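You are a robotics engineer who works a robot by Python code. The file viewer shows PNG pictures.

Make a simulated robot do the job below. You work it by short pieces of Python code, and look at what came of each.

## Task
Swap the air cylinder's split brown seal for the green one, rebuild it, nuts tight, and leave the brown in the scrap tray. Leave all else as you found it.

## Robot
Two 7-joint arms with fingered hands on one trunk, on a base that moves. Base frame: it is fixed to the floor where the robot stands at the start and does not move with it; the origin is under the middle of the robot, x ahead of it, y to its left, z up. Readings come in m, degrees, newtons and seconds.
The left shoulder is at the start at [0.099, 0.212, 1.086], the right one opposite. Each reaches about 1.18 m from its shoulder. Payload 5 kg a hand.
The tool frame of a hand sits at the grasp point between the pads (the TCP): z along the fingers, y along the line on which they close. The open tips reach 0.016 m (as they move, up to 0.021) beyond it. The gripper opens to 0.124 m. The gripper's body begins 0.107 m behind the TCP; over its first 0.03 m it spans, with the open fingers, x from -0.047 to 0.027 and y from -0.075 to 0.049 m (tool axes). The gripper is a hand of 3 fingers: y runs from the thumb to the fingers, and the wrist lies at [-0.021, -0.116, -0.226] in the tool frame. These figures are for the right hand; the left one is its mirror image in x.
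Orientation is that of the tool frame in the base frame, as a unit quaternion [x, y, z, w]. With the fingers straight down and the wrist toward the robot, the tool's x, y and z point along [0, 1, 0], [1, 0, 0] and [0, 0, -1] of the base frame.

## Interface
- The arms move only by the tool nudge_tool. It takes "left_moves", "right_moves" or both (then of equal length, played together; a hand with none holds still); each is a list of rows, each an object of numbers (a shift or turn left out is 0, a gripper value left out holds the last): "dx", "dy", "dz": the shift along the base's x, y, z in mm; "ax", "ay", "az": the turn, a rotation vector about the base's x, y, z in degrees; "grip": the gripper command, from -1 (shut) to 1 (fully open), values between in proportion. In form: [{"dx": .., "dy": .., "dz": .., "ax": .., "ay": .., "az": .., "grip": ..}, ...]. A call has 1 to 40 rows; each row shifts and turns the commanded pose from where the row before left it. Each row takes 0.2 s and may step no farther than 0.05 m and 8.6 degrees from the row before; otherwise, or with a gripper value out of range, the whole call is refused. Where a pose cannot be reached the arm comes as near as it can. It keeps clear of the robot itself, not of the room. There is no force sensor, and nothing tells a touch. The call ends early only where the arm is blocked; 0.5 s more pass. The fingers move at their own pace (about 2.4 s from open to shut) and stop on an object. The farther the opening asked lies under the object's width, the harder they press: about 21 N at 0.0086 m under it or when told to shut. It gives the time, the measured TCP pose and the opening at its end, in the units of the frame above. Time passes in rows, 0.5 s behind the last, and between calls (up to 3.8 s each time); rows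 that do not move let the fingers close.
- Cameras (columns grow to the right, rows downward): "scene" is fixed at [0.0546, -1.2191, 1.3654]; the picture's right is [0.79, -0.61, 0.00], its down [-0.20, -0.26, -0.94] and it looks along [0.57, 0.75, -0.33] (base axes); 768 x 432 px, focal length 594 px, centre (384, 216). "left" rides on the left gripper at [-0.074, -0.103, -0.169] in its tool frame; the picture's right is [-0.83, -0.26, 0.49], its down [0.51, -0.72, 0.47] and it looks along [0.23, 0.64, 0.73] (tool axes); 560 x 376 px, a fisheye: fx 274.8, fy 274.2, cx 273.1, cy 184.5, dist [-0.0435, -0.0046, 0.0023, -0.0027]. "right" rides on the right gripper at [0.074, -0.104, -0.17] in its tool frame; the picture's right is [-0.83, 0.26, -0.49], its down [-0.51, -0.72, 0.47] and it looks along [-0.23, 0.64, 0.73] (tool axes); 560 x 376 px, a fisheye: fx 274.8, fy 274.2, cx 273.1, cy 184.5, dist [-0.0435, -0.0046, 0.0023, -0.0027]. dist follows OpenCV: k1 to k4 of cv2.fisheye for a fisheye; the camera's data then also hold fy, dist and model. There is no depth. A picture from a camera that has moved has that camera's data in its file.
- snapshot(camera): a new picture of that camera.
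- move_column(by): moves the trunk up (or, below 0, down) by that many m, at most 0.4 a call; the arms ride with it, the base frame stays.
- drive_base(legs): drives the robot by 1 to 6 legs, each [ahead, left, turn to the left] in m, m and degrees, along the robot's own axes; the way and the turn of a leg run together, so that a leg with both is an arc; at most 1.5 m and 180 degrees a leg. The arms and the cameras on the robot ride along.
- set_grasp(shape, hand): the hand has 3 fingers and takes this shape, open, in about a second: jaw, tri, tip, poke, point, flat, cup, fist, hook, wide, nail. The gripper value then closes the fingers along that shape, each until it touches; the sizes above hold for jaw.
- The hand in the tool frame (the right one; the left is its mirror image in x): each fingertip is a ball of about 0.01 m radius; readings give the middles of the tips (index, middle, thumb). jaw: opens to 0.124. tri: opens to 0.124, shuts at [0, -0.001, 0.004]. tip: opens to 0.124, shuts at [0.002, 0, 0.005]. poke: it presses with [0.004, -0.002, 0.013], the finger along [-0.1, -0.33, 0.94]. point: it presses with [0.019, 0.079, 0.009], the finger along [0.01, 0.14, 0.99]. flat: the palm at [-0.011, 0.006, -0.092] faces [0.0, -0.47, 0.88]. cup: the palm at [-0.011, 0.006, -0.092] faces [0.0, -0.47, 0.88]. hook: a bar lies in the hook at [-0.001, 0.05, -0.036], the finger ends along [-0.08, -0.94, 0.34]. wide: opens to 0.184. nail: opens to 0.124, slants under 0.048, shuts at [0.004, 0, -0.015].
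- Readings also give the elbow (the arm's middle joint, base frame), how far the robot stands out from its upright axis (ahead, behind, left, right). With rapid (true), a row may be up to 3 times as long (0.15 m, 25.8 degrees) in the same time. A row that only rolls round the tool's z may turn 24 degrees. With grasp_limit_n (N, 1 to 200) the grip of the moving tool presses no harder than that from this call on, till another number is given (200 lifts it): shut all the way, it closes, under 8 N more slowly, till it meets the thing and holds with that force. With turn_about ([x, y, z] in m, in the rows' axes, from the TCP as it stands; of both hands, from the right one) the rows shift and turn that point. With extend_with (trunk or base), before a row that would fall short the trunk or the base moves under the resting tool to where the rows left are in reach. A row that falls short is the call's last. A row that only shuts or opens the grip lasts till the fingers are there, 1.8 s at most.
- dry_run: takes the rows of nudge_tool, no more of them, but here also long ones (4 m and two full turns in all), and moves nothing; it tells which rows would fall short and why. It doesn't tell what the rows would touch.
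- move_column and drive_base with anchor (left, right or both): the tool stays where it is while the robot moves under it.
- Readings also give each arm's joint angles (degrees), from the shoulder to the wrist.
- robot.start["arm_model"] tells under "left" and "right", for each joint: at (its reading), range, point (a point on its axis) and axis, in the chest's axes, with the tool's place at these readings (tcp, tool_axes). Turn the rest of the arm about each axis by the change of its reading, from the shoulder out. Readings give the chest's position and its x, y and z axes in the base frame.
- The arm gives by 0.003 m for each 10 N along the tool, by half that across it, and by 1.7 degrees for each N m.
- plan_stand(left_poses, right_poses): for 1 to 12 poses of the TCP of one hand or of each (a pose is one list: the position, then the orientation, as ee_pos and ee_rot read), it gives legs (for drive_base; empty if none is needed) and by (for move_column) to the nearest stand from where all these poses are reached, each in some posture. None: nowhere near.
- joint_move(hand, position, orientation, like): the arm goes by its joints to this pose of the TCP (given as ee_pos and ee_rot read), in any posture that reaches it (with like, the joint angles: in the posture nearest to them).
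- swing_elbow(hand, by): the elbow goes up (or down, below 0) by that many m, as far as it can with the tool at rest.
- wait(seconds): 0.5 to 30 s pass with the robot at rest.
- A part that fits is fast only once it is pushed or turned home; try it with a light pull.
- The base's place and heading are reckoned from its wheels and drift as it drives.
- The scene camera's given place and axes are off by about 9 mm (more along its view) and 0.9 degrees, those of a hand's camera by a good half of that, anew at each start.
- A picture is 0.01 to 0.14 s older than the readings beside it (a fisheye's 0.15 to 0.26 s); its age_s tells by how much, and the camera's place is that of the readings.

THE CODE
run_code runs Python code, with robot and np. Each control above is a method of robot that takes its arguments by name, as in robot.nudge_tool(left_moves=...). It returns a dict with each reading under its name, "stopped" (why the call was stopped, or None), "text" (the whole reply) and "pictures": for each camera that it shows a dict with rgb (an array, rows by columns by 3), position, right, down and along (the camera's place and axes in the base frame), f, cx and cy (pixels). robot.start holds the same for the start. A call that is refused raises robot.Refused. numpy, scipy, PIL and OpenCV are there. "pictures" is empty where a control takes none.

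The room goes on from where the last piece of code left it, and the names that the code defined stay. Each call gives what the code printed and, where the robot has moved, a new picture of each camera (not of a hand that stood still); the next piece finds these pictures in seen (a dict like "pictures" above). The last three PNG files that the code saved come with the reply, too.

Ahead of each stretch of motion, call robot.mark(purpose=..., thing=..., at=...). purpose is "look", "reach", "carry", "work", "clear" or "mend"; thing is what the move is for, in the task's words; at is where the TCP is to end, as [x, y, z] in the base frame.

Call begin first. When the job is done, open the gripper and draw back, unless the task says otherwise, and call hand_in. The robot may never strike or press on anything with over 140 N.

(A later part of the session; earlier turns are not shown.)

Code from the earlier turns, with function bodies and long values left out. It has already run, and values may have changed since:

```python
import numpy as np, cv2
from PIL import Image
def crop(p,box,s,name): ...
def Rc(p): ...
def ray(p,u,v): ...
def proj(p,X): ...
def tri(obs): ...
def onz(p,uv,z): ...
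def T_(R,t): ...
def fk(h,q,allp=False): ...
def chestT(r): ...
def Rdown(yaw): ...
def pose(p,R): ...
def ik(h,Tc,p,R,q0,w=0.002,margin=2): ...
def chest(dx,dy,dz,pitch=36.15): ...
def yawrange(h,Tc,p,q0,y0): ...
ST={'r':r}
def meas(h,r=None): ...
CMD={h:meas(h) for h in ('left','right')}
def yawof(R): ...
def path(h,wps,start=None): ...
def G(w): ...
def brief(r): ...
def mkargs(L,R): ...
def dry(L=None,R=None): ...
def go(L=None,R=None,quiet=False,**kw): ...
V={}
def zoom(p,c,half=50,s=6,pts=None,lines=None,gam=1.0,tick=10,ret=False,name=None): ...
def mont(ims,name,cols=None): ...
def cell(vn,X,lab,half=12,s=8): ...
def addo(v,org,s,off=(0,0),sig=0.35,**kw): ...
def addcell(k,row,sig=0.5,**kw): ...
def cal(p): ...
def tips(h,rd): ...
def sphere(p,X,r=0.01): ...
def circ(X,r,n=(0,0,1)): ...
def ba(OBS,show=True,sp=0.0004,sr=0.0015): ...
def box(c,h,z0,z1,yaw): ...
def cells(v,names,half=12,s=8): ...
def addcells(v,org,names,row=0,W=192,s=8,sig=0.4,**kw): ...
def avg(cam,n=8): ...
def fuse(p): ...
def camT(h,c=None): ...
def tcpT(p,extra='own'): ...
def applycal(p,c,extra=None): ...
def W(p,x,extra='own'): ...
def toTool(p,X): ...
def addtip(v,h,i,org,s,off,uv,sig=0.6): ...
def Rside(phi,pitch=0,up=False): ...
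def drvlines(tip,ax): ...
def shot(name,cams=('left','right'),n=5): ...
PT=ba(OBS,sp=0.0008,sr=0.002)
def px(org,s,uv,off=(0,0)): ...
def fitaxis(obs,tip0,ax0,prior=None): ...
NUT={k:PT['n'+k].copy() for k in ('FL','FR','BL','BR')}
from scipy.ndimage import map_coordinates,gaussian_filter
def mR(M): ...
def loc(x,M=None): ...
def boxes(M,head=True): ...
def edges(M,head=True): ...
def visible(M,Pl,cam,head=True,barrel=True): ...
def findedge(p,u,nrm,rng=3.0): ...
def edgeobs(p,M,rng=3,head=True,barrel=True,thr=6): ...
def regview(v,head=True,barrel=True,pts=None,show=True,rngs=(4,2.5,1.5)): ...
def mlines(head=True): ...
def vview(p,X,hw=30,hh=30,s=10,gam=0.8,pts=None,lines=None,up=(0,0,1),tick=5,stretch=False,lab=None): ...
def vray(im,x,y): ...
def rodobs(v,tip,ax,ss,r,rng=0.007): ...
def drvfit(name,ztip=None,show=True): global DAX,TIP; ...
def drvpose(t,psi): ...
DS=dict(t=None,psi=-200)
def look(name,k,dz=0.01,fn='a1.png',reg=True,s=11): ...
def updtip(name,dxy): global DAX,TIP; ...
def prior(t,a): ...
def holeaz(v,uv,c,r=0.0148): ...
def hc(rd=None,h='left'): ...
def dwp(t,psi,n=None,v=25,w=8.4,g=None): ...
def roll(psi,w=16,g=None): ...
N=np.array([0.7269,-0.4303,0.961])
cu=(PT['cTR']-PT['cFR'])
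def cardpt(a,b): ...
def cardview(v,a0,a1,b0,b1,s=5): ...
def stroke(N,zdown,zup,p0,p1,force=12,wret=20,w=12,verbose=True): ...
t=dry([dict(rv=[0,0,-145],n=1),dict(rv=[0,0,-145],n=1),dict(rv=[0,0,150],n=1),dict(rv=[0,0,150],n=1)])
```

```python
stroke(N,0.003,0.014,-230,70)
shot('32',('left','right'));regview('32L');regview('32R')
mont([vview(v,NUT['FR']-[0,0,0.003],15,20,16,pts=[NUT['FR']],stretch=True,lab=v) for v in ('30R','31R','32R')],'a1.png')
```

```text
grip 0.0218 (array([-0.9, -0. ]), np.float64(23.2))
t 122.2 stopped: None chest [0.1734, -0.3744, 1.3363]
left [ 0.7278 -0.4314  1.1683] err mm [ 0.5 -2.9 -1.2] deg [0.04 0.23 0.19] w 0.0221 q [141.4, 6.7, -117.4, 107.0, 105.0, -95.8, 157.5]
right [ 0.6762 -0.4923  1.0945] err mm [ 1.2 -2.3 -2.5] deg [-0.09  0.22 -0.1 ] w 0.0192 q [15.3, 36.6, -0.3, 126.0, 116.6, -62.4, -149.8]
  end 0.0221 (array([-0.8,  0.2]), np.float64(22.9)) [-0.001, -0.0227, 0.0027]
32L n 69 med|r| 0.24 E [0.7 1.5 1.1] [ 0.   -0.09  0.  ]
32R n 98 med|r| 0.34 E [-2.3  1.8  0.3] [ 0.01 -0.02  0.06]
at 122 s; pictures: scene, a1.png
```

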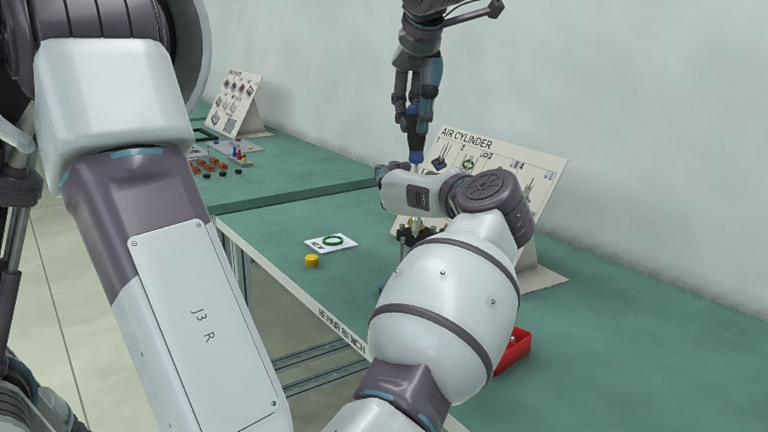

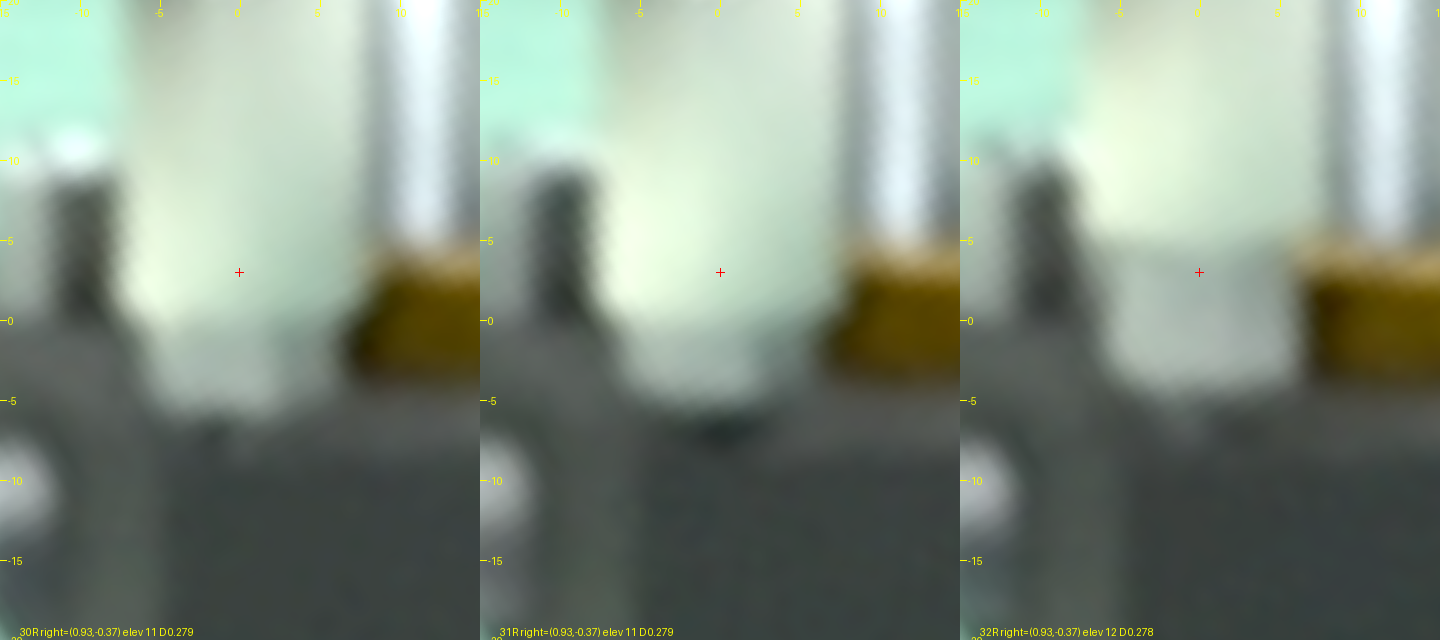

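```python
go(dwp(N+[0,0,0.004],70,n=2),quiet=True)
shot('33a',('right',));regview('33aR')
im=vview('33aR',NUT['FR']-[0,0,0.003],15,20,16,pts=[NUT['FR']],stretch=True)
im.save('a2.png');print(ST['r']['left_ee_pos'],CMD['left'][0],hc())
```

```text
33aR n 95 med|r| 0.29 E [-2.2  1.1 -0.2] [-0.    0.02  0.04]
[0.7278, -0.4302, 1.1603] [ 0.7273 -0.4285  1.1595] (array([-1.1,  0.4]), np.float64(23.0))
at 123 s; pictures: scene, left, a2.png
```

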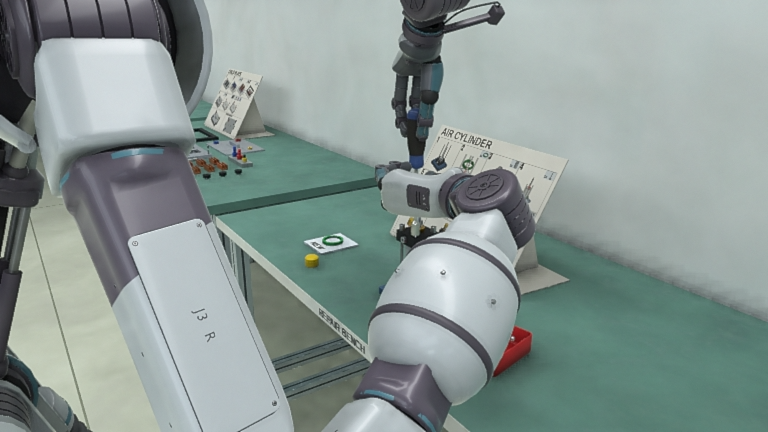

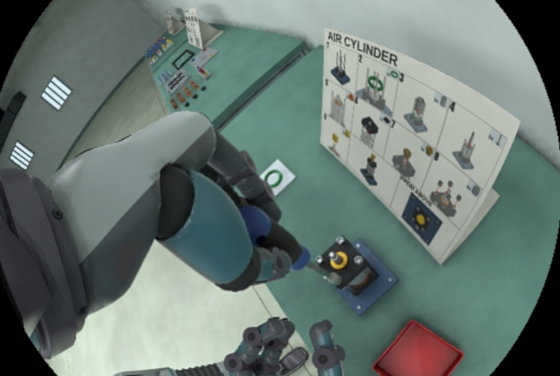

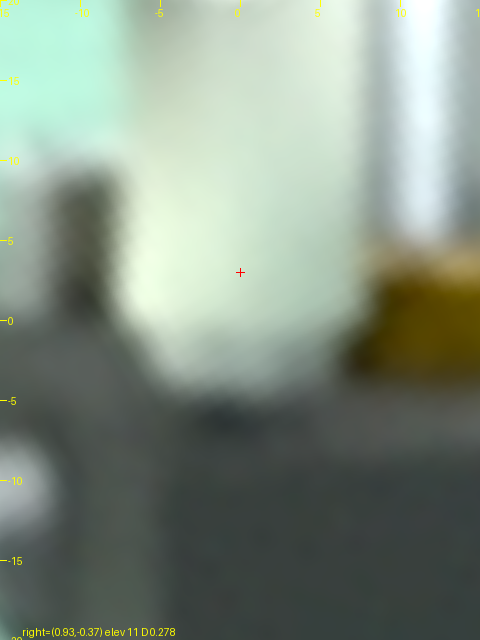

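```python
def cmdoff(v):
    p=V[v];return tcpT(p)[:3,3]-p['cmd'][p['cam']][0]
OFFR=np.mean([cmdoff(v) for v in ('30R','31R','32R','33aR')],0);print(OFFR)
Rs=Rside(45);cp=np.r_[NUT['FR'][:2],1.102]-Rs.apply([0,0,0.004])-OFFR
zb=Rs.apply([0,0,1])
Rw=[dict(p=cp-zb*0.05,R=Rs,n=3,g=G(0.046)),dict(p=cp,n=3)]
t=dry(R=Rw)
if 'short' not in t:
    robot.mark(purpose="reach",thing="nut driver",at=list(cp))
    go(R=Rw);shot('34');regview('34R');regview('34L')
    T=W(V['34R'],np.array(ST['r']['right_fingertips']))
    print(toTool(V['34R'],np.r_[NUT['FR'][:2],1.102]))
    mont([zoom(V['34R'],(200,200),(130,90),4,gam=0.8),zoom(V['34L'],(300,270),(60,60),6,gam=0.8)],'a1.png')
```

```text
[ 0.0003  0.0002 -0.0021]
6 rows: every row is in reach
right fingertips at the last pose, as now bent (base frame): [[0.714, -0.416, 1.094], [0.715, -0.416, 1.119], [0.743, -0.446, 1.103]]
t 124.7 stopped: None chest [0.1741, -0.3724, 1.336]
left [ 0.7275 -0.4303  1.16  ] err mm [ 0.2 -1.8  0.5] deg [0.04 0.23 0.19] w 0.0208 q [140.7, 6.5, -117.8, 107.1, 104.5, -95.4, 158.0]
right [ 0.7259 -0.4348  1.1025] err mm [ 2.2 -1.5 -1.6] deg [-0.09  0.22 -0.1 ] w 0.044 q [25.0, 32.7, -9.3, 122.3, 109.9, -59.7, -145.4]
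34R n 75 med|r| 0.21 E [-2.2  1.4 -1.2] [-0.03  0.03 -0.03]
34L n 59 med|r| 0.25 E [1.8 0.7 0.6] [-0.01 -0.11 -0.04]
[-0.0003 -0.0008  0.0041]
at 125 s; pictures: scene, right
```

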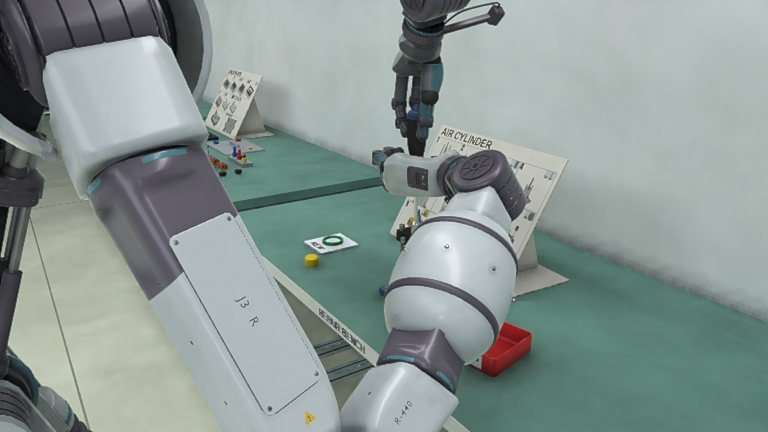

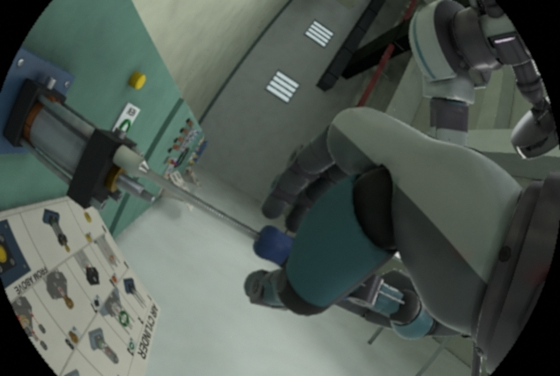

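```python
def stroke2(N,zdown,zup,p0,p1,force=12,wret=20,w=12):
    if abs(DS['t'][2]-N[2]-zdown)>1e-4: go(dwp(N+[0,0,zdown],DS['psi'],n=1),quiet=True)
    go(R=[dict(n=1,g=-1)],grasp_limit_n=10,quiet=True);print('right grip',ST['r']['right_grip_width'])
    if ST['r']['right_grip_width']<0.014: return False
    go([dict(n=1,g=G(0.046))]+roll(p0,wret)+[dict(n=1)],quiet=True)
    if ST['r']['stopped']: return False
    go([dict(n=1,g=-1)],grasp_limit_n=force,quiet=True);print('grip',ST['r']['left_grip_width'],hc())
    if ST['r']['left_grip_width']<0.014: print('NO GRIP');return False
    go(R=[dict(n=1,g=G(0.044))],quiet=True)
    go(roll(p1,w)+(dwp(N+[0,0,zup],p1,n=1) if zup!=zdown else []));print('  end',ST['r']['left_grip_width'],hc(),ST['r']['left_fingertips'][2])
    return not ST['r']['stopped'] and ST['r']['left_grip_width']>0.014
robot.mark(purpose="work",thing="nut",at=list(CMD['left'][0]))
stroke2(N,0.004,0.009,-230,70)
shot('35');regview('35L');regview('35R')
mont([vview(v,NUT['FR']-[0,0,0.003],15,20,16,pts=[NUT['FR'],NUT['FR']-[0,0,0.01]],stretch=True,lab=v) for v in ('32R','34R','35R')],'a1.png')
```

```text
right grip 0.0218
grip 0.0254 (array([ 4.1, -3.4]), np.float64(24.8))
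t 140.9 stopped: None chest [0.1748, -0.3712, 1.3326]
left [ 0.7278 -0.4297  1.1638] err mm [ 0.5 -1.2 -0.7] deg [-0.27 -0.19  0.08] w 0.0243 q [140.9, 7.1, -116.4, 107.4, 104.1, -96.8, 158.4]
right [ 0.7246 -0.4329  1.1027] err mm [ 0.9  0.4 -1.4] deg [-0.09  0.22 -0.1 ] w 0.0427 q [25.6, 33.3, -9.6, 122.7, 110.2, -59.0, -145.1]
  end 0.0243 (array([ 3.8, -3.1]), np.float64(24.3)) [-0.0001, -0.0271, 0.0031]
35L n 57 med|r| 0.28 E [0.9 0.3 0.4] [-0.01 -0.07 -0.03]
35R n 75 med|r| 0.19 E [-1.2  0.9 -0.8] [-0.05  0.   -0.03]
at 141 s; pictures: scene, left, a1.png
```

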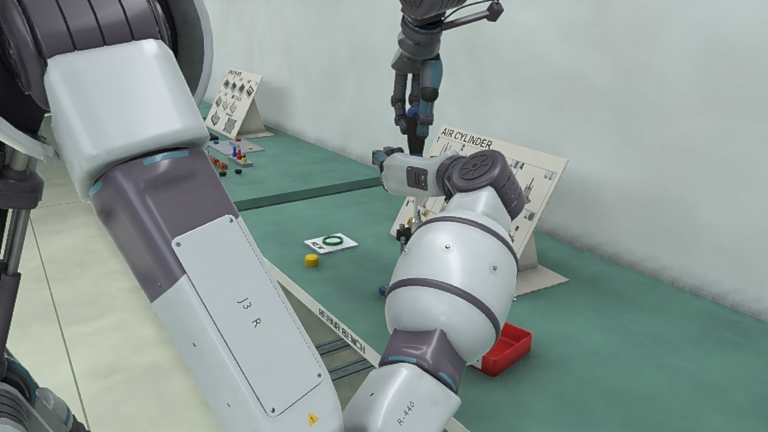

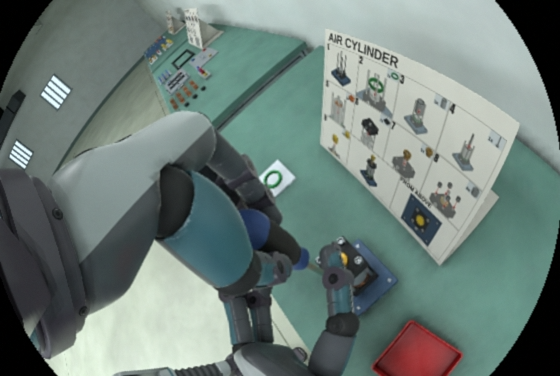

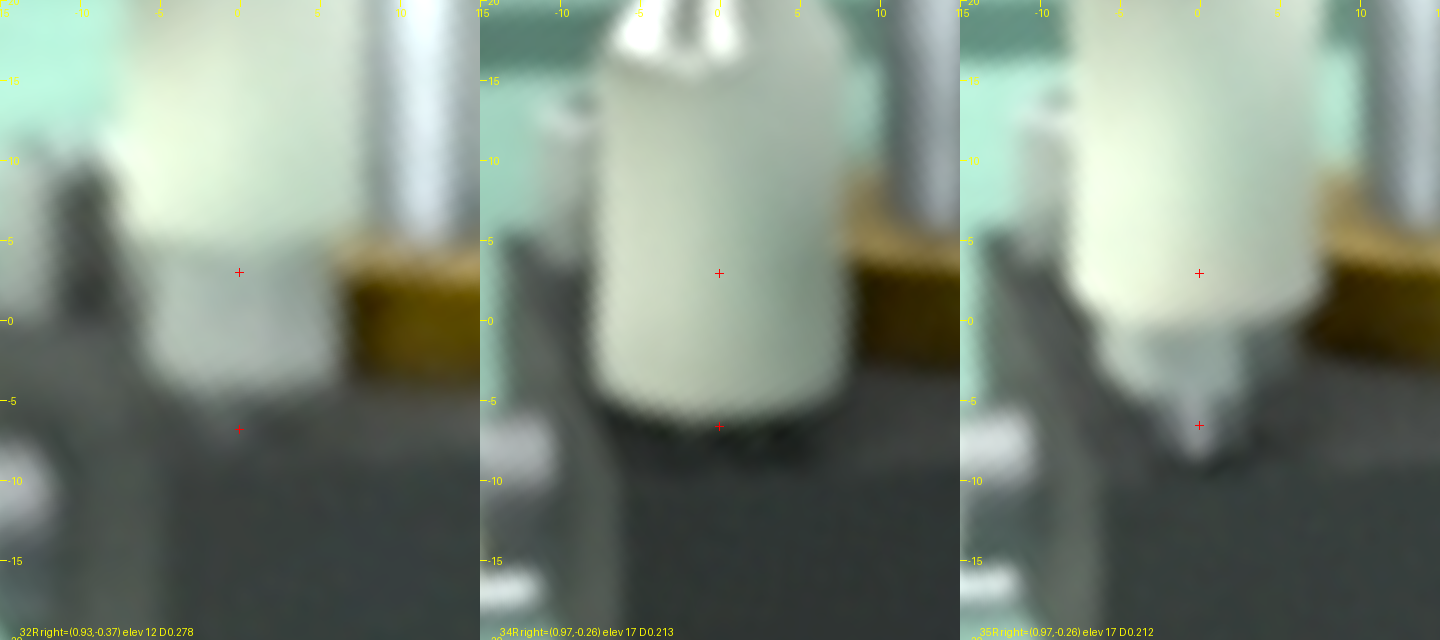

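```python
stroke2(N,0.004,0.009,-230,70)
shot('36');regview('36L');regview('36R')
mont([vview(v,NUT['FR']-[0,0,0.005],12,12,28,pts=[NUT['FR'],NUT['FR']-[0,0,0.01]],stretch=True,lab=v,tick=2) for v in ('35R','36R')],'a1.png')
def footprof(v,k,x=-3.5):
    im=vview(v,NUT[k]-[0,0,0.01],8,10,10,gam=1,tick=100);a=np.array(im).astype(float).mean(2)
    out=[]
    for x in (-4,-3,3,4):
        pr=a[30:170,int((x+8)*10)-5:int((x+8)*10)+5].mean(1);g=gaussian_filter(np.gradient(pr),3);out.append(round(10-(30+g[20:].argmin()+20)/10,1))
    return out
print(footprof('35R','FR'),footprof('36R','FR'))
```

```text
right grip 0.0203
grip 0.024 (array([ 4.3, -4.4]), np.float64(25.9))
t 158.4 stopped: None chest [0.174, -0.3727, 1.3359]
left [ 0.7284 -0.4293  1.1637] err mm [ 1.1 -0.8 -0.8] deg [-0.02 -0.11 -0.04] w 0.0204 q [140.3, 7.1, -116.6, 107.3, 103.9, -96.6, 158.3]
right [ 0.7243 -0.4345  1.1025] err mm [ 0.6 -1.2 -1.6] deg [-0.09  0.22 -0.1 ] w 0.0419 q [25.1, 33.2, -9.7, 122.4, 110.2, -59.1, -145.6]
  end 0.0204 (array([ 4.7, -4.4]), np.float64(24.8)) [-0.0005, -0.0287, 0.0037]
36L n 61 med|r| 0.29 E [0.8 0.3 0.3] [-0.03 -0.09 -0.01]
36R n 76 med|r| 0.19 E [-1.   1.1 -0.6] [-0.01  0.03 -0.03]
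[np.float64(2.0), np.float64(1.9), np.float64(2.0), np.float64(2.6)] [np.float64(2.5), np.float64(2.4), np.float64(2.4), np.float64(3.0)]
at 159 s; pictures: scene, left, a1.png
```

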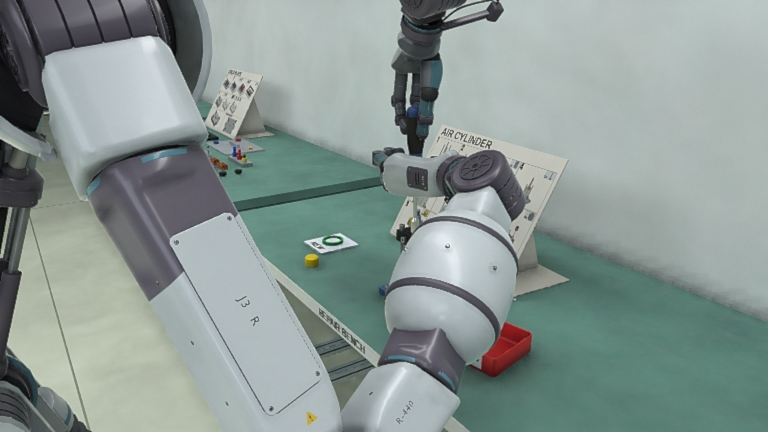

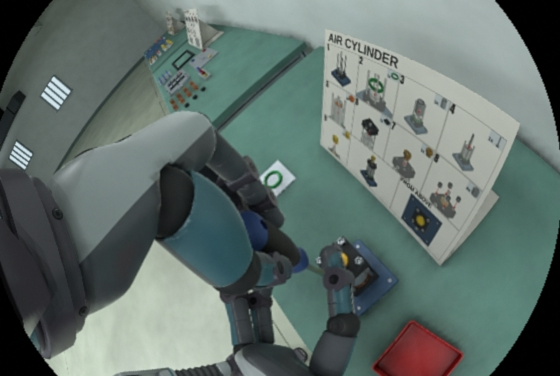

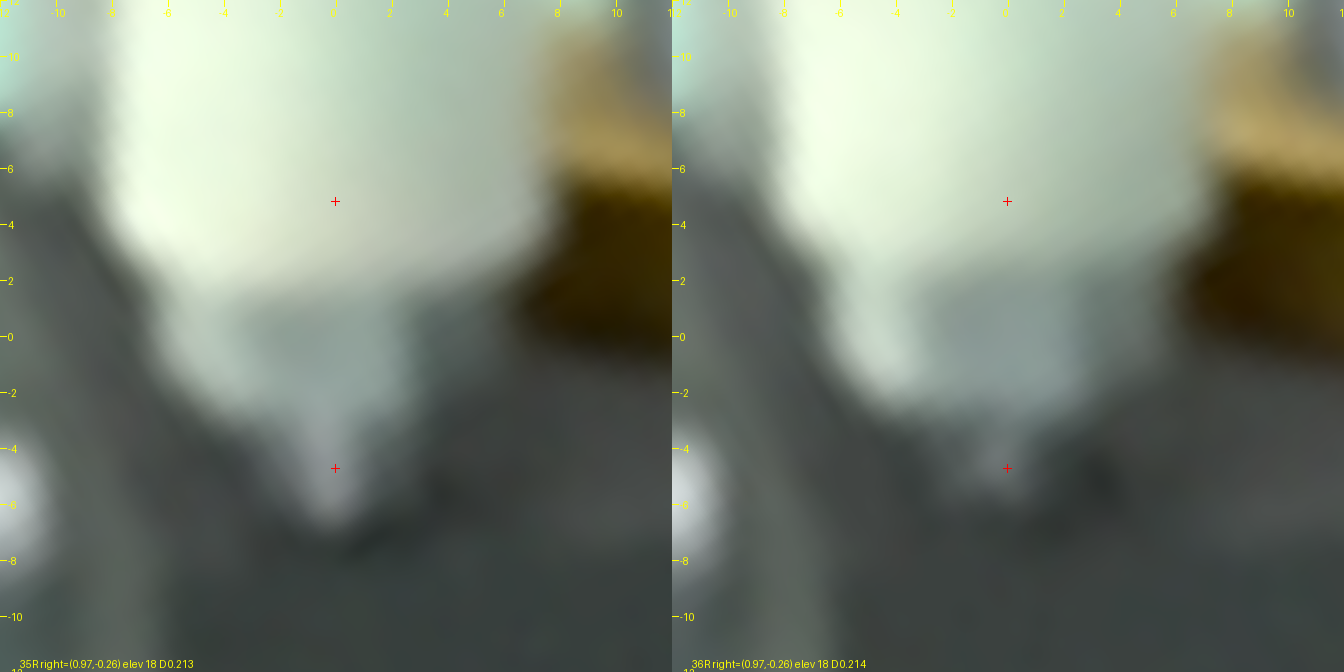

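```python
def footh(v,k):
    q=cal(V[v]);X=NUT[k]-[0,0,0.01];d=X-q['position'];el=np.arcsin(-d[2]/np.linalg.norm(d))
    im=vview(v,X,8,10,10,gam=1,tick=100);a=np.array(im).astype(float).mean(2);out=[]
    for x in (-4,-3.2,3.2,4):
        pr=a[:,int((x+8)*10)-4:int((x+8)*10)+4].mean(1);g=gaussian_filter(np.gradient(pr),3);j=g[55:135].argmin()+55
        y=10-j/10;dep=np.sqrt(5.5**2-x*x);out.append(round(float((y+dep*np.sin(el))/np.cos(el)),1))
    return out
for v,t in (('15R',0),('18R',0),('19R',0),('27R',120),('28R',260),('29R',530),('30R',800),('31R',1100),('32R',1400),('35R',1700),('36R',2000)): print(v,round(t/360,2),footh(v,'FR'))
```

```text
15R 0.0 [-0.2, 0.2, -0.3, -0.4]
18R 0.0 [-0.2, 0.2, 0.2, 0.6]
19R 0.0 [-0.1, 0.0, 0.4, -0.1]
27R 0.33 [0.6, 0.3, 0.4, 0.5]
28R 0.72 [0.5, 0.7, 0.7, 0.9]
29R 1.47 [1.4, 0.9, 1.8, 1.5]
30R 2.22 [2.1, 2.4, 2.6, 2.8]
31R 3.06 [3.0, 3.3, 3.3, 3.7]
32R 3.89 [4.0, 3.7, 3.8, 3.9]
35R 4.72 [3.4, 3.5, 3.8, 4.0]
36R 5.56 [3.9, 4.1, 4.2, 4.5]
at 159 s; pictures: none, as the robot has not moved
```

```python
def nutphase(v,k,z=0.0):
    q=cal(V[v]);X=NUT[k]+[0,0,z];g=V[v]['rgb'].astype(float).mean(2);a=np.radians(np.arange(0,360,3.));best=None
    rr=np.arange(0.0048,0.0066,0.0003)
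    U=proj(q,X+rr[:,None,None]*np.stack([np.cos(a),np.sin(a),0*a],1)[None]);I=map_coordinates(g,[U[...,1]-.5,U[...,0]-.5],order=3).mean(0)
    c=(I*np.exp(6j*a)).mean();return round(np.degrees(np.angle(c))/6,1),round(abs(c),1)
for k in NUT: print(k,[nutphase(v,k) for v in ('3L','7L','11L','14L','18L','21L')])
robot.mark(purpose="clear",thing="nut",at=list(CMD['left'][0]+[0,0,0.014]))
OBSR=(np.array([0.682,-0.485,1.10]),Rside(45))
go(dwp(N+[0,0,0.022],70,n=3),[dict(p=OBSR[0],R=OBSR[1],n=3)],quiet=True)
shot('37');regview('37L');regview('37R')
TIP=np.array([0.0,0.0,0.1945])
N=np.r_[NUT['BR'][:2],0.961]
robot.mark(purpose="reach",thing="nut",at=list(drvpose(N+[0,0,0.02],-45)[0]))
go(dwp(N+[0,0,0.02],-45))
shot('38');regview('38L');regview('38R')
tip,ax=drvfit('38');print((tip-NUT['BR'])*1000,cmdoff('38L'))
vl=[np.array([NUT['BR']+[0,0,z] for z in (-0.01,0.12)])]
mont([vview('38L',NUT['BR']+[0,0,0.02],30,35,9,lines=vl,pts=[NUT['BR'],tip],stretch=True),vview('38R',NUT['BR']+[0,0,0.01],45,35,9,lines=vl,pts=[NUT['BR'],tip],stretch=True)],'a1.png')
```

```text
FL [(np.float64(-1.7), np.float64(2.6)), (np.float64(-5.1), np.float64(2.4)), (np.float64(1.8), np.float64(2.9)), (np.float64(-5.4), np.float64(1.8)), (np.float64(0.6), np.float64(2.2)), (np.float64(-3.3), np.float64(2.9))]
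FR [(np.float64(-3.6), np.float64(1.7)), (np.float64(-4.9), np.float64(4.3)), (np.float64(-0.3), np.float64(2.0)), (np.float64(2.9), np.float64(0.8)), (np.float64(3.9), np.float64(0.2)), (np.float64(0.5), np.float64(0.3))]
BL [(np.float64(12.3), np.float64(0.8)), (np.float64(-4.8), np.float64(0.1)), (np.float64(-1.9), np.float64(1.1)), (np.float64(-3.6), np.float64(4.1)), (np.float64(-3.7), np.float64(5.7)), (np.float64(-11.2), np.float64(1.0))]
BR [(np.float64(-3.0), np.float64(2.0)), (np.float64(-5.9), np.float64(3.2)), (np.float64(-2.1), np.float64(1.9)), (np.float64(-0.6), np.float64(3.8)), (np.float64(-4.4), np.float64(5.0)), (np.float64(1.2), np.float64(0.9))]
37L n 76 med|r| 0.25 E [1.8 0.6 0.2] [-0.05 -0.1  -0.02]
37R n 100 med|r| 0.37 E [-1.1  1.5 -0.4] [ 0.01 -0.07  0.01]
t 163.2 stopped: None chest [0.1735, -0.3727, 1.3377]
left [ 0.7693 -0.4347  1.1767] err mm [ 0.1 -3.1  0.7] deg [0.   0.   0.18] w 0.021 q [136.2, 32.5, -115.1, 116.8, 81.9, -42.9, 46.3]
right [ 0.6832 -0.4863  1.0973] err mm [ 1.2 -1.3 -2.7] deg [ 0.04  0.11 -0.18] w 0.0421 q [16.4, 36.2, -1.4, 125.4, 115.9, -62.2, -149.2]
38L n 65 med|r| 0.23 E [0.6 1.3 0.6] [ 0.09  0.03 -0.02]
38R n 101 med|r| 0.37 E [-1.3  1.1 -0.6] [-0.01 -0.03  0.01]
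res [ 0.1 -0.  -0.2 -0.3  0.1  0.4  0.3  0.3 -0.   0.1  0.2 -0.1 -0.3 -0.4
 -0.7 -0.   0.2 -0.   0.   0.  -2.3  1.  -0. ] sd [0.5 0.6 0.2 6.1 8.1]
tip [ 0.7684 -0.4281  0.983 ] ax [0.008  0.0073 0.9999] TIP [ 0.0021 -0.0034  0.1945] DAX [ 0.011  -0.0023 -0.9999] grip [ 0.0042 -0.0038  0.0005]
[-0.3537  5.2884 12.0223] [ 0.0005 -0.0008  0.0015]
at 163 s; pictures: scene, right, left, a1.png
```

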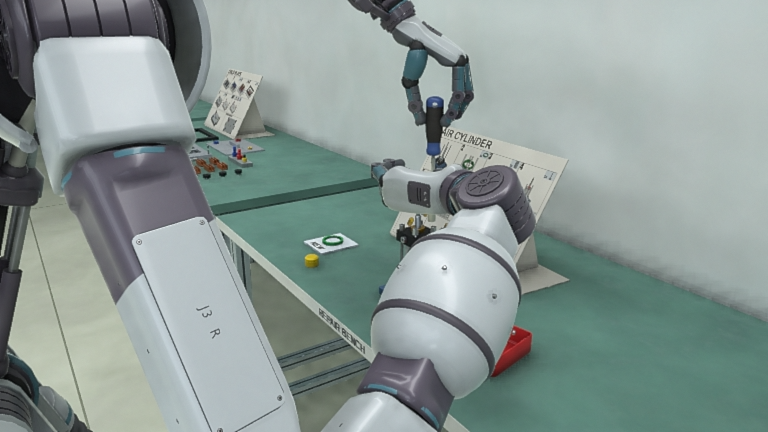

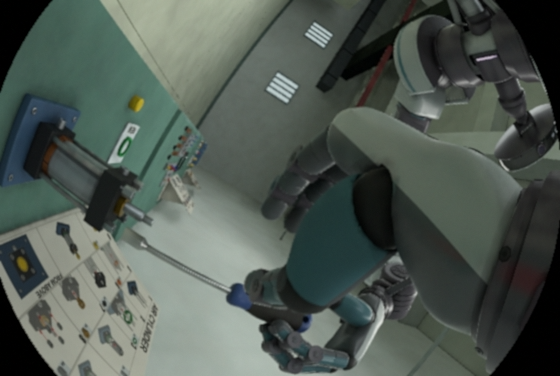

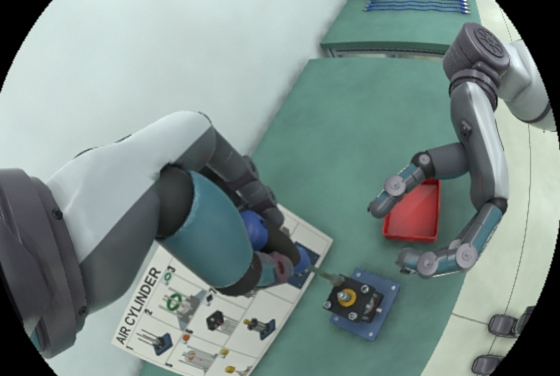

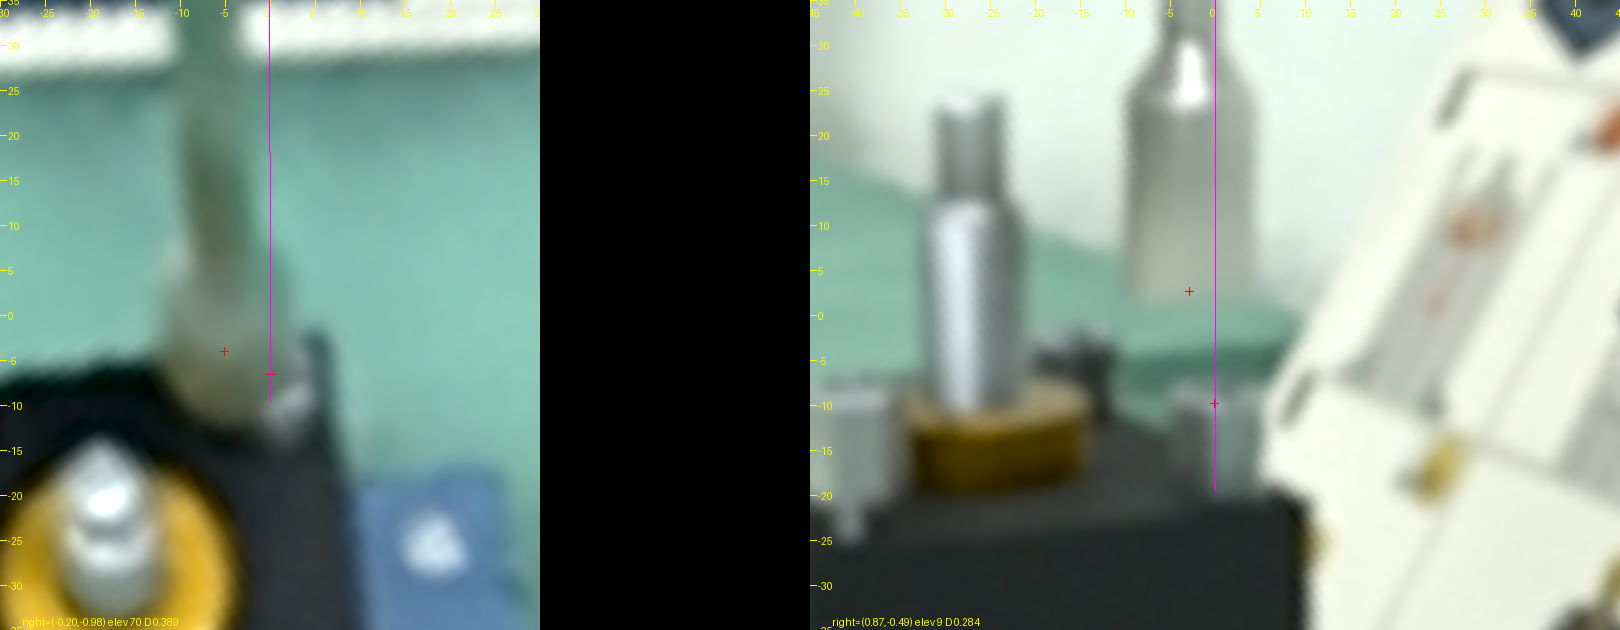

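```python
OFF=cmdoff('38L');OFF[2]=0.0008
DS['t']=N+[0,0,0.02]
go(dwp(NUT['BR']+[0,0,0.003],-45,n=2)+[dict(n=1)],quiet=True)
err=look('39','BR')
```

```text
39L n 64 med|r| 0.23 E [ 0.4 -0.3  0.9] [ 0.    0.04 -0.01]
39R n 95 med|r| 0.37 E [-1.6  1.3 -0.5] [-0.01 -0.08  0.03]
tip by left pose [-0.9 -1.2  3.7] ax [0.0035 0.0014 1.    ]
39L [-0.   0.1  0.   0.   0.5  0.1]
39R [-0.4 -0.2 -0.4 -0.3 -0.2 -0.3 -0.4 -0.3 -0.5]
tip off by shaft (mm) [-1.6 -1.3] in-hand part [-0.7 -0.1] cond 0.93
at 164 s; pictures: scene, left, a1.png
```

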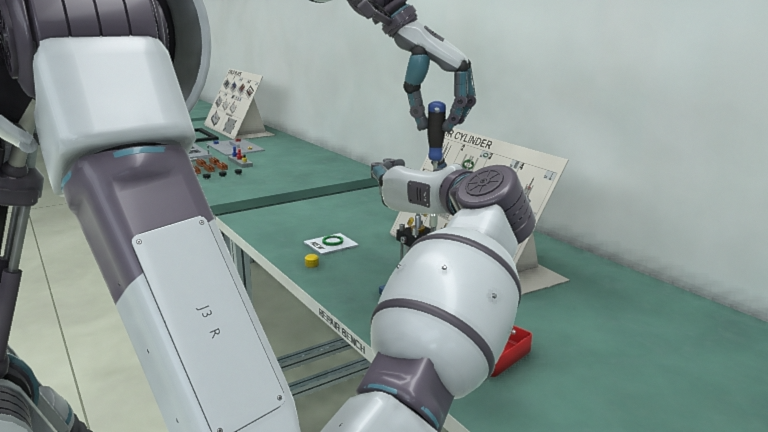

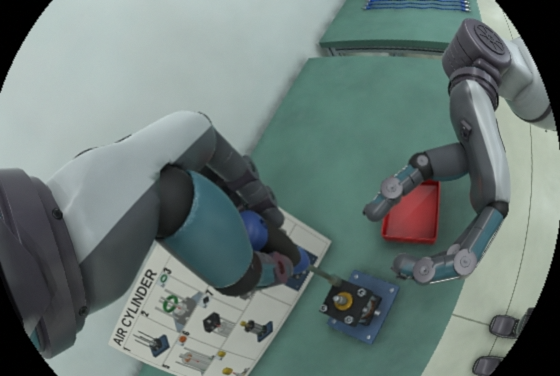

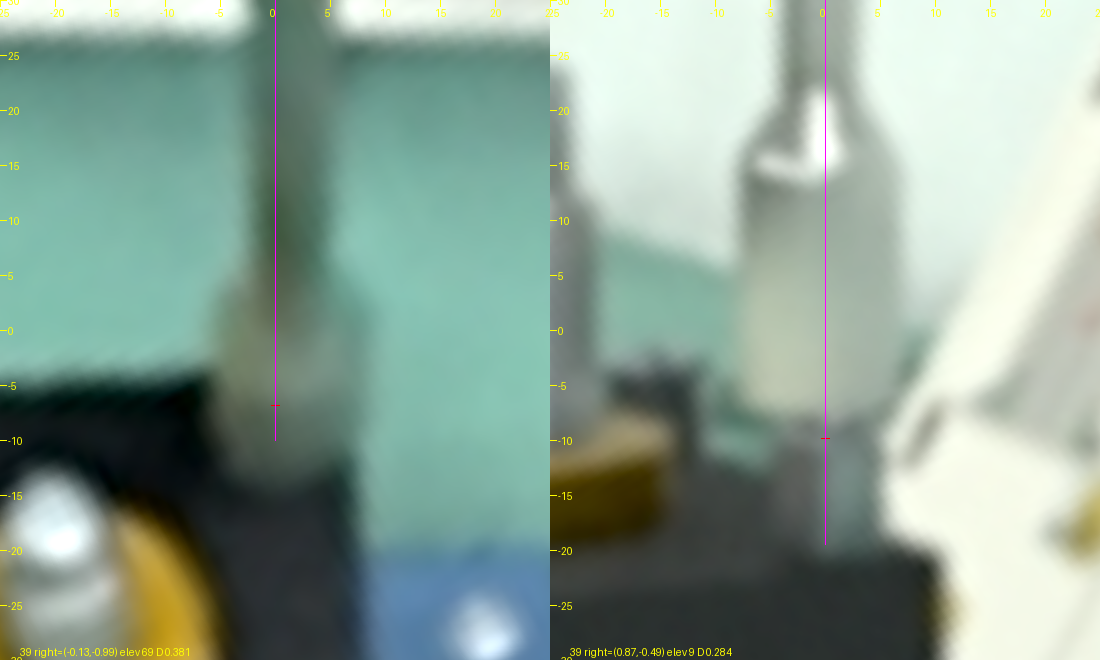

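```python
Nc=NUT['BR']-np.r_[err,0]
robot.mark(purpose="work",thing="nut",at=list(drvpose(Nc,-25)[0]))
go(dwp(Nc+[0,0,0.002],-45,n=1)+dwp(Nc+[0,0,-0.001],-41,n=2)+dwp(Nc+[0,0,-0.002],-25,n=4))
err=look('40','BR')
```

```text
t 166.1 stopped: None chest [0.1729, -0.374, 1.3358]
left [ 0.7724 -0.4374  1.1625] err mm [ 0.9 -0.7 -0.2] deg [-0.05  0.11 -0.07] w 0.0207 q [137.4, 28.3, -115.9, 119.0, 70.9, -53.7, 75.2]
right [ 0.6834 -0.4862  1.0972] err mm [ 1.4 -1.2 -2.8] deg [ 0.06  0.29 -0.1 ] w 0.0421 q [16.7, 36.3, -1.3, 125.7, 115.9, -62.1, -148.9]
40L n 42 med|r| 0.31 E [ 0.7 -0.5  0.5] [-0.01  0.01 -0.02]
40R n 103 med|r| 0.42 E [-1.5  1.1 -0.4] [-0.02 -0.06  0.02]
tip by left pose [ 1.6  1.1 -2. ] ax [0.0022 0.0014 1.    ]
40L [-0.2 -0.2 -0.3 -0.4 -0.4 -0.7]
40R [-0.4 -0.3 -0.2 -0.3 -0.2 -0.2 -0.3 -0.2 -0.3]
tip off by shaft (mm) [1.4 1.6] in-hand part [-0.2  0.5] cond 0.75
at 166 s; pictures: scene, left, a1.png
```

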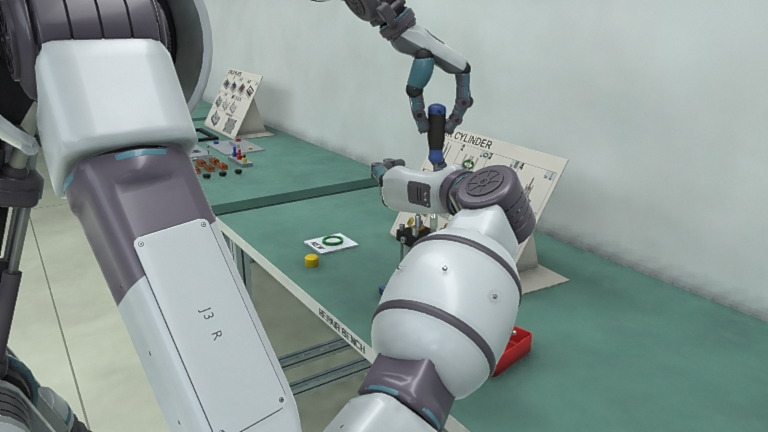

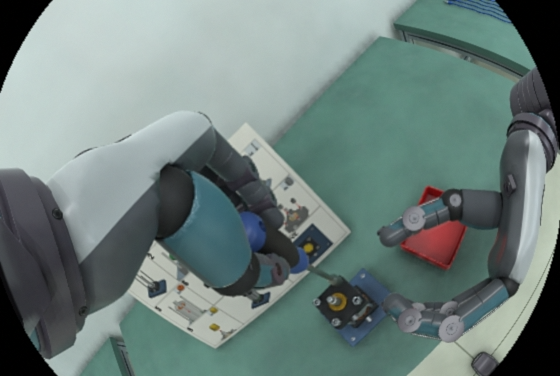

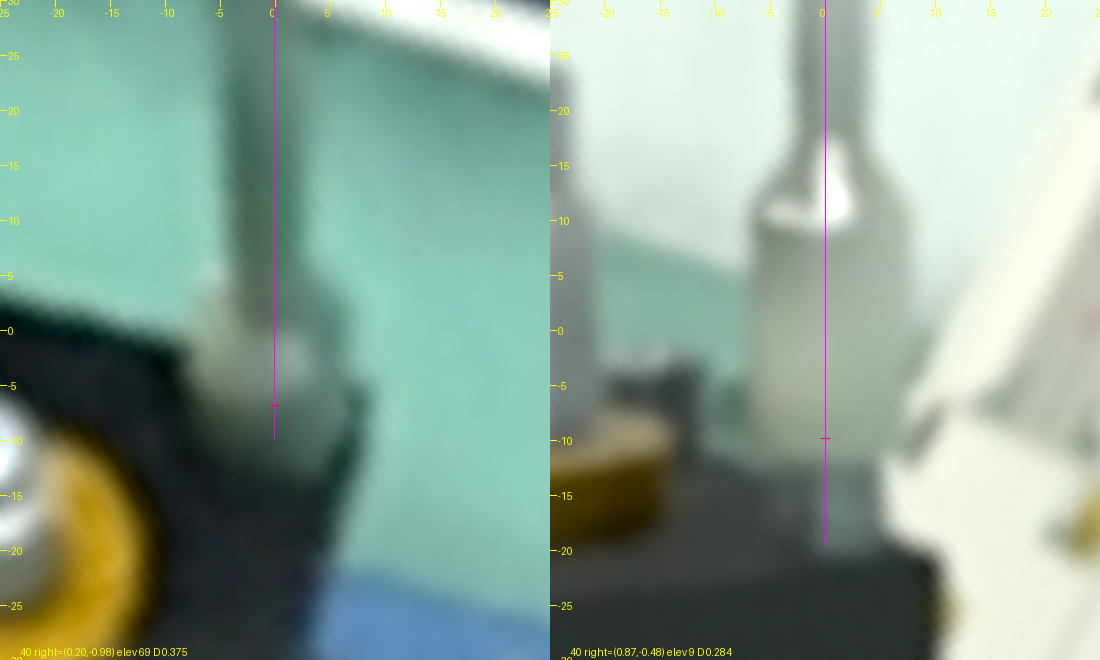

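```python
Nc=Nc-[0.0009,0.001,0]
go(dwp(Nc+[0,0,-0.008],-28,n=3))
err=look('41','BR');print(hc())
```

```text
t 167.1 stopped: None chest [0.1725, -0.372, 1.3354]
left [ 0.7714 -0.4385  1.1611] err mm [ 1.1 -0.7  4.4] deg [-0.09 -0.04  0.26] w 0.0213 q [136.8, 28.7, -115.8, 119.0, 70.8, -52.3, 72.5]
right [ 0.6832 -0.4857  1.0972] err mm [ 1.2 -0.7 -2.8] deg [ 0.06  0.29 -0.1 ] w 0.0421 q [16.7, 36.3, -1.3, 125.6, 115.9, -62.1, -149.0]
41L n 44 med|r| 0.28 E [ 0.4 -0.5  0.4] [ 0.01  0.05 -0.01]
41R n 96 med|r| 0.36 E [-1.8  1.  -0.4] [-0.02 -0.06  0.02]
tip by left pose [ 1.3  0.2 -4.1] ax [0.0001 0.002  1.    ]
41L [-0.5 -0.6 -0.6 -0.7 -0.7 -0.5]
41R [-0.4 -0.4 -0.3 -0.4 -0.3 -0.3 -0.3 -0.2 -0.3]
tip off by shaft (mm) [1.1 1.1] in-hand part [-0.2  0.9] cond 0.78
(array([ 4.8, -4.2]), np.float64(24.6))
at 167 s; pictures: scene, a1.png
```

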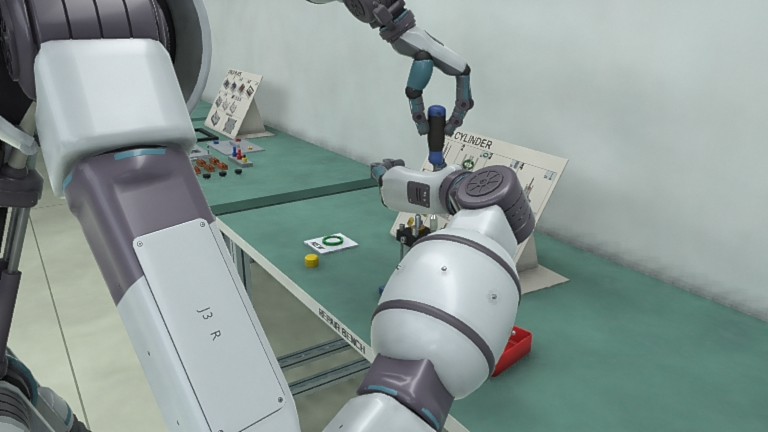

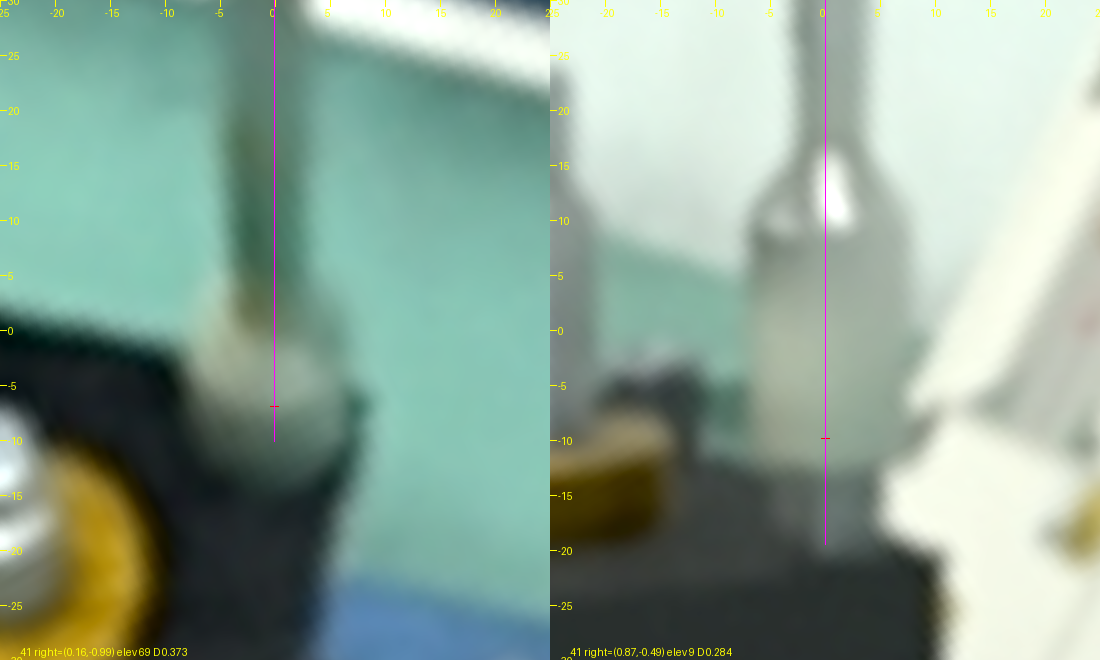

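```python
Nc=Nc-[0.0006,0.0006,0]
go(dwp(Nc+[0,0,-0.006],-30,n=1)+dwp(Nc+[0,0,-0.006],-46,n=4))
err=look('42','BR');print(hc())
```

```text
t 168.5 stopped: None chest [0.1752, -0.3727, 1.3363]
left [ 0.7681 -0.4404  1.1594] err mm [ 0.1 -1.9  0.7] deg [-0.08  0.17  0.31] w 0.0212 q [136.3, 31.2, -116.3, 117.0, 79.9, -41.8, 47.6]
right [ 0.6837 -0.4855  1.0972] err mm [ 1.7 -0.5 -2.8] deg [ 0.06  0.29 -0.1 ] w 0.0421 q [16.8, 36.3, -1.2, 125.7, 115.9, -62.1, -148.8]
42L n 67 med|r| 0.19 E [ 1.4 -0.2  0.9] [ 0.07 -0.03 -0.02]
42R n 95 med|r| 0.37 E [-1.4  0.7 -0.5] [-0.03 -0.07  0.01]
tip by left pose [ 0.3 -0.7 -5.9] ax [ 0.0035 -0.001   1.    ]
42L [-0.6 -0.6 -0.7 -0.5 -0.5 -0.4]
42R [-0.5 -0.6 -0.7 -0.7 -0.9 -0.9 -1.1 -1.1 -1.3]
tip off by shaft (mm) [-0.9  0.3] in-hand part [-1.2  1. ] cond 0.94
(array([ 2.8, -4.8]), np.float64(24.1))
at 169 s; pictures: scene, left, a1.png
```

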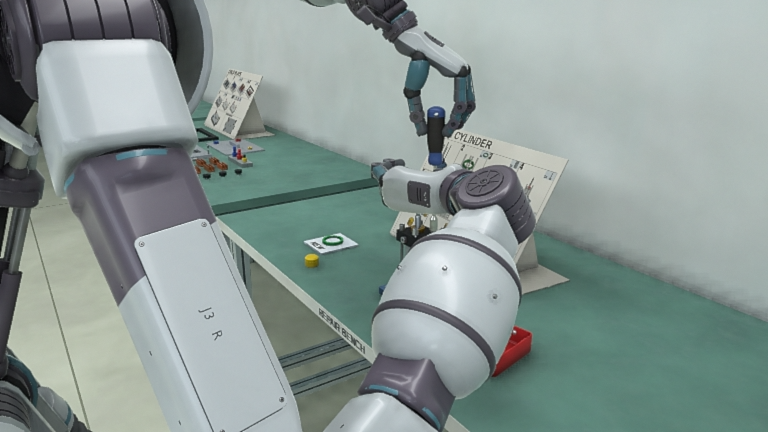

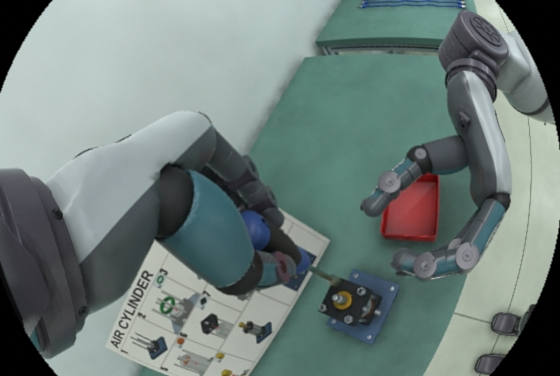

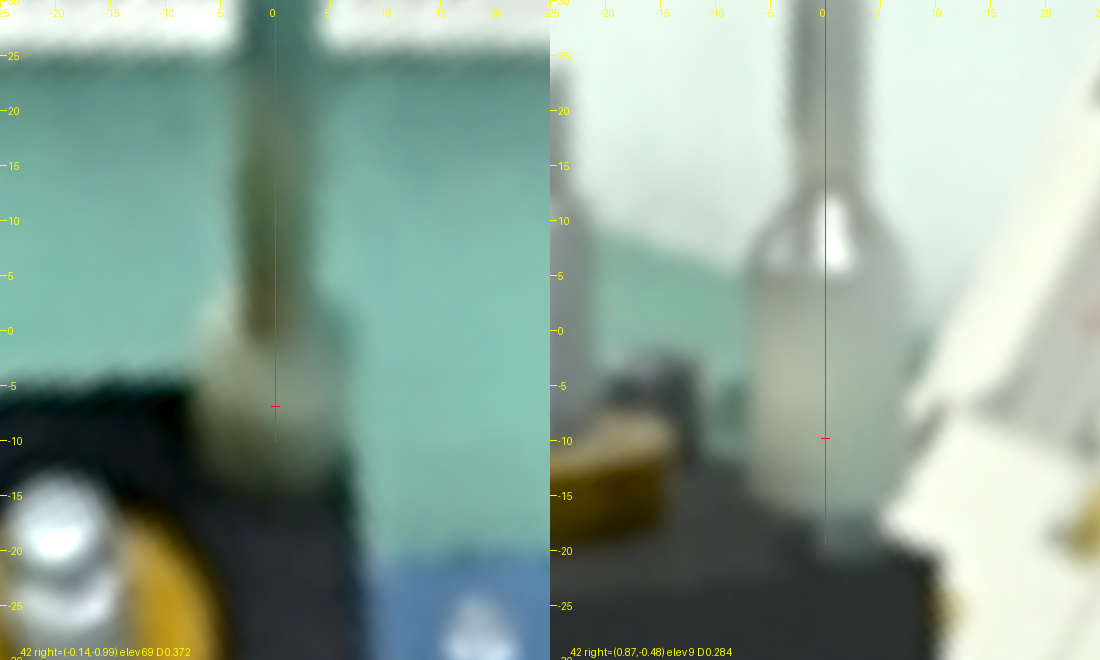

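```python
def standfit(name,k):
    shot(name);regview(name+'L',show=False);regview(name+'R',show=False)
    t0=np.r_[NUT[k][:2],0.961];ax=np.array([0,0,1.]);ob=[]
    for v,ss in ((name+'L',np.arange(0.04,0.085,0.008)),(name+'R',np.arange(0.045,0.12,0.01))):
        o=rodobs(v,t0,ax,ss,0.0034,rng=0.005);med=np.median([a[1] for a in o]);print(v,np.round([a[1]*1000 for a in o],1))
        ob+=[(v,a[3],None,0.35) for a in o if abs(a[1]-med)<0.0015]
    import io,contextlib
    with contextlib.redirect_stdout(io.StringIO()): t,a=fitaxis(ob,t0,ax,lambda t,a:list((t-t0)/0.0003))
    g=t+a*0.19;print('lean',np.round(a[:2]*190,1),'mm; handle in tool',np.round(toTool(V[name+'L'],g)*1000,1));return t,a,g
go(dwp(Nc+[0,0,-0.009],-43,n=1)+[dict(n=1,g=G(0.046))],quiet=True)
t,a,g=standfit('43','BR')
mont([zoom(V['43L'],(275,245),(65,55),6,gam=0.7,lines=drvlines(t,a))],'a1.png')
```

```text
43L [-0.1 -0.1 -0.3 -0.5 -0.4 -0.3]
43R [0.5 0.6 0.6 0.6 0.6 0.6 0.7 0.6]
lean [1.7 1. ] mm; handle in tool [ 6.5 -3.4  5.3]
at 170 s; pictures: scene, left, a1.png
```

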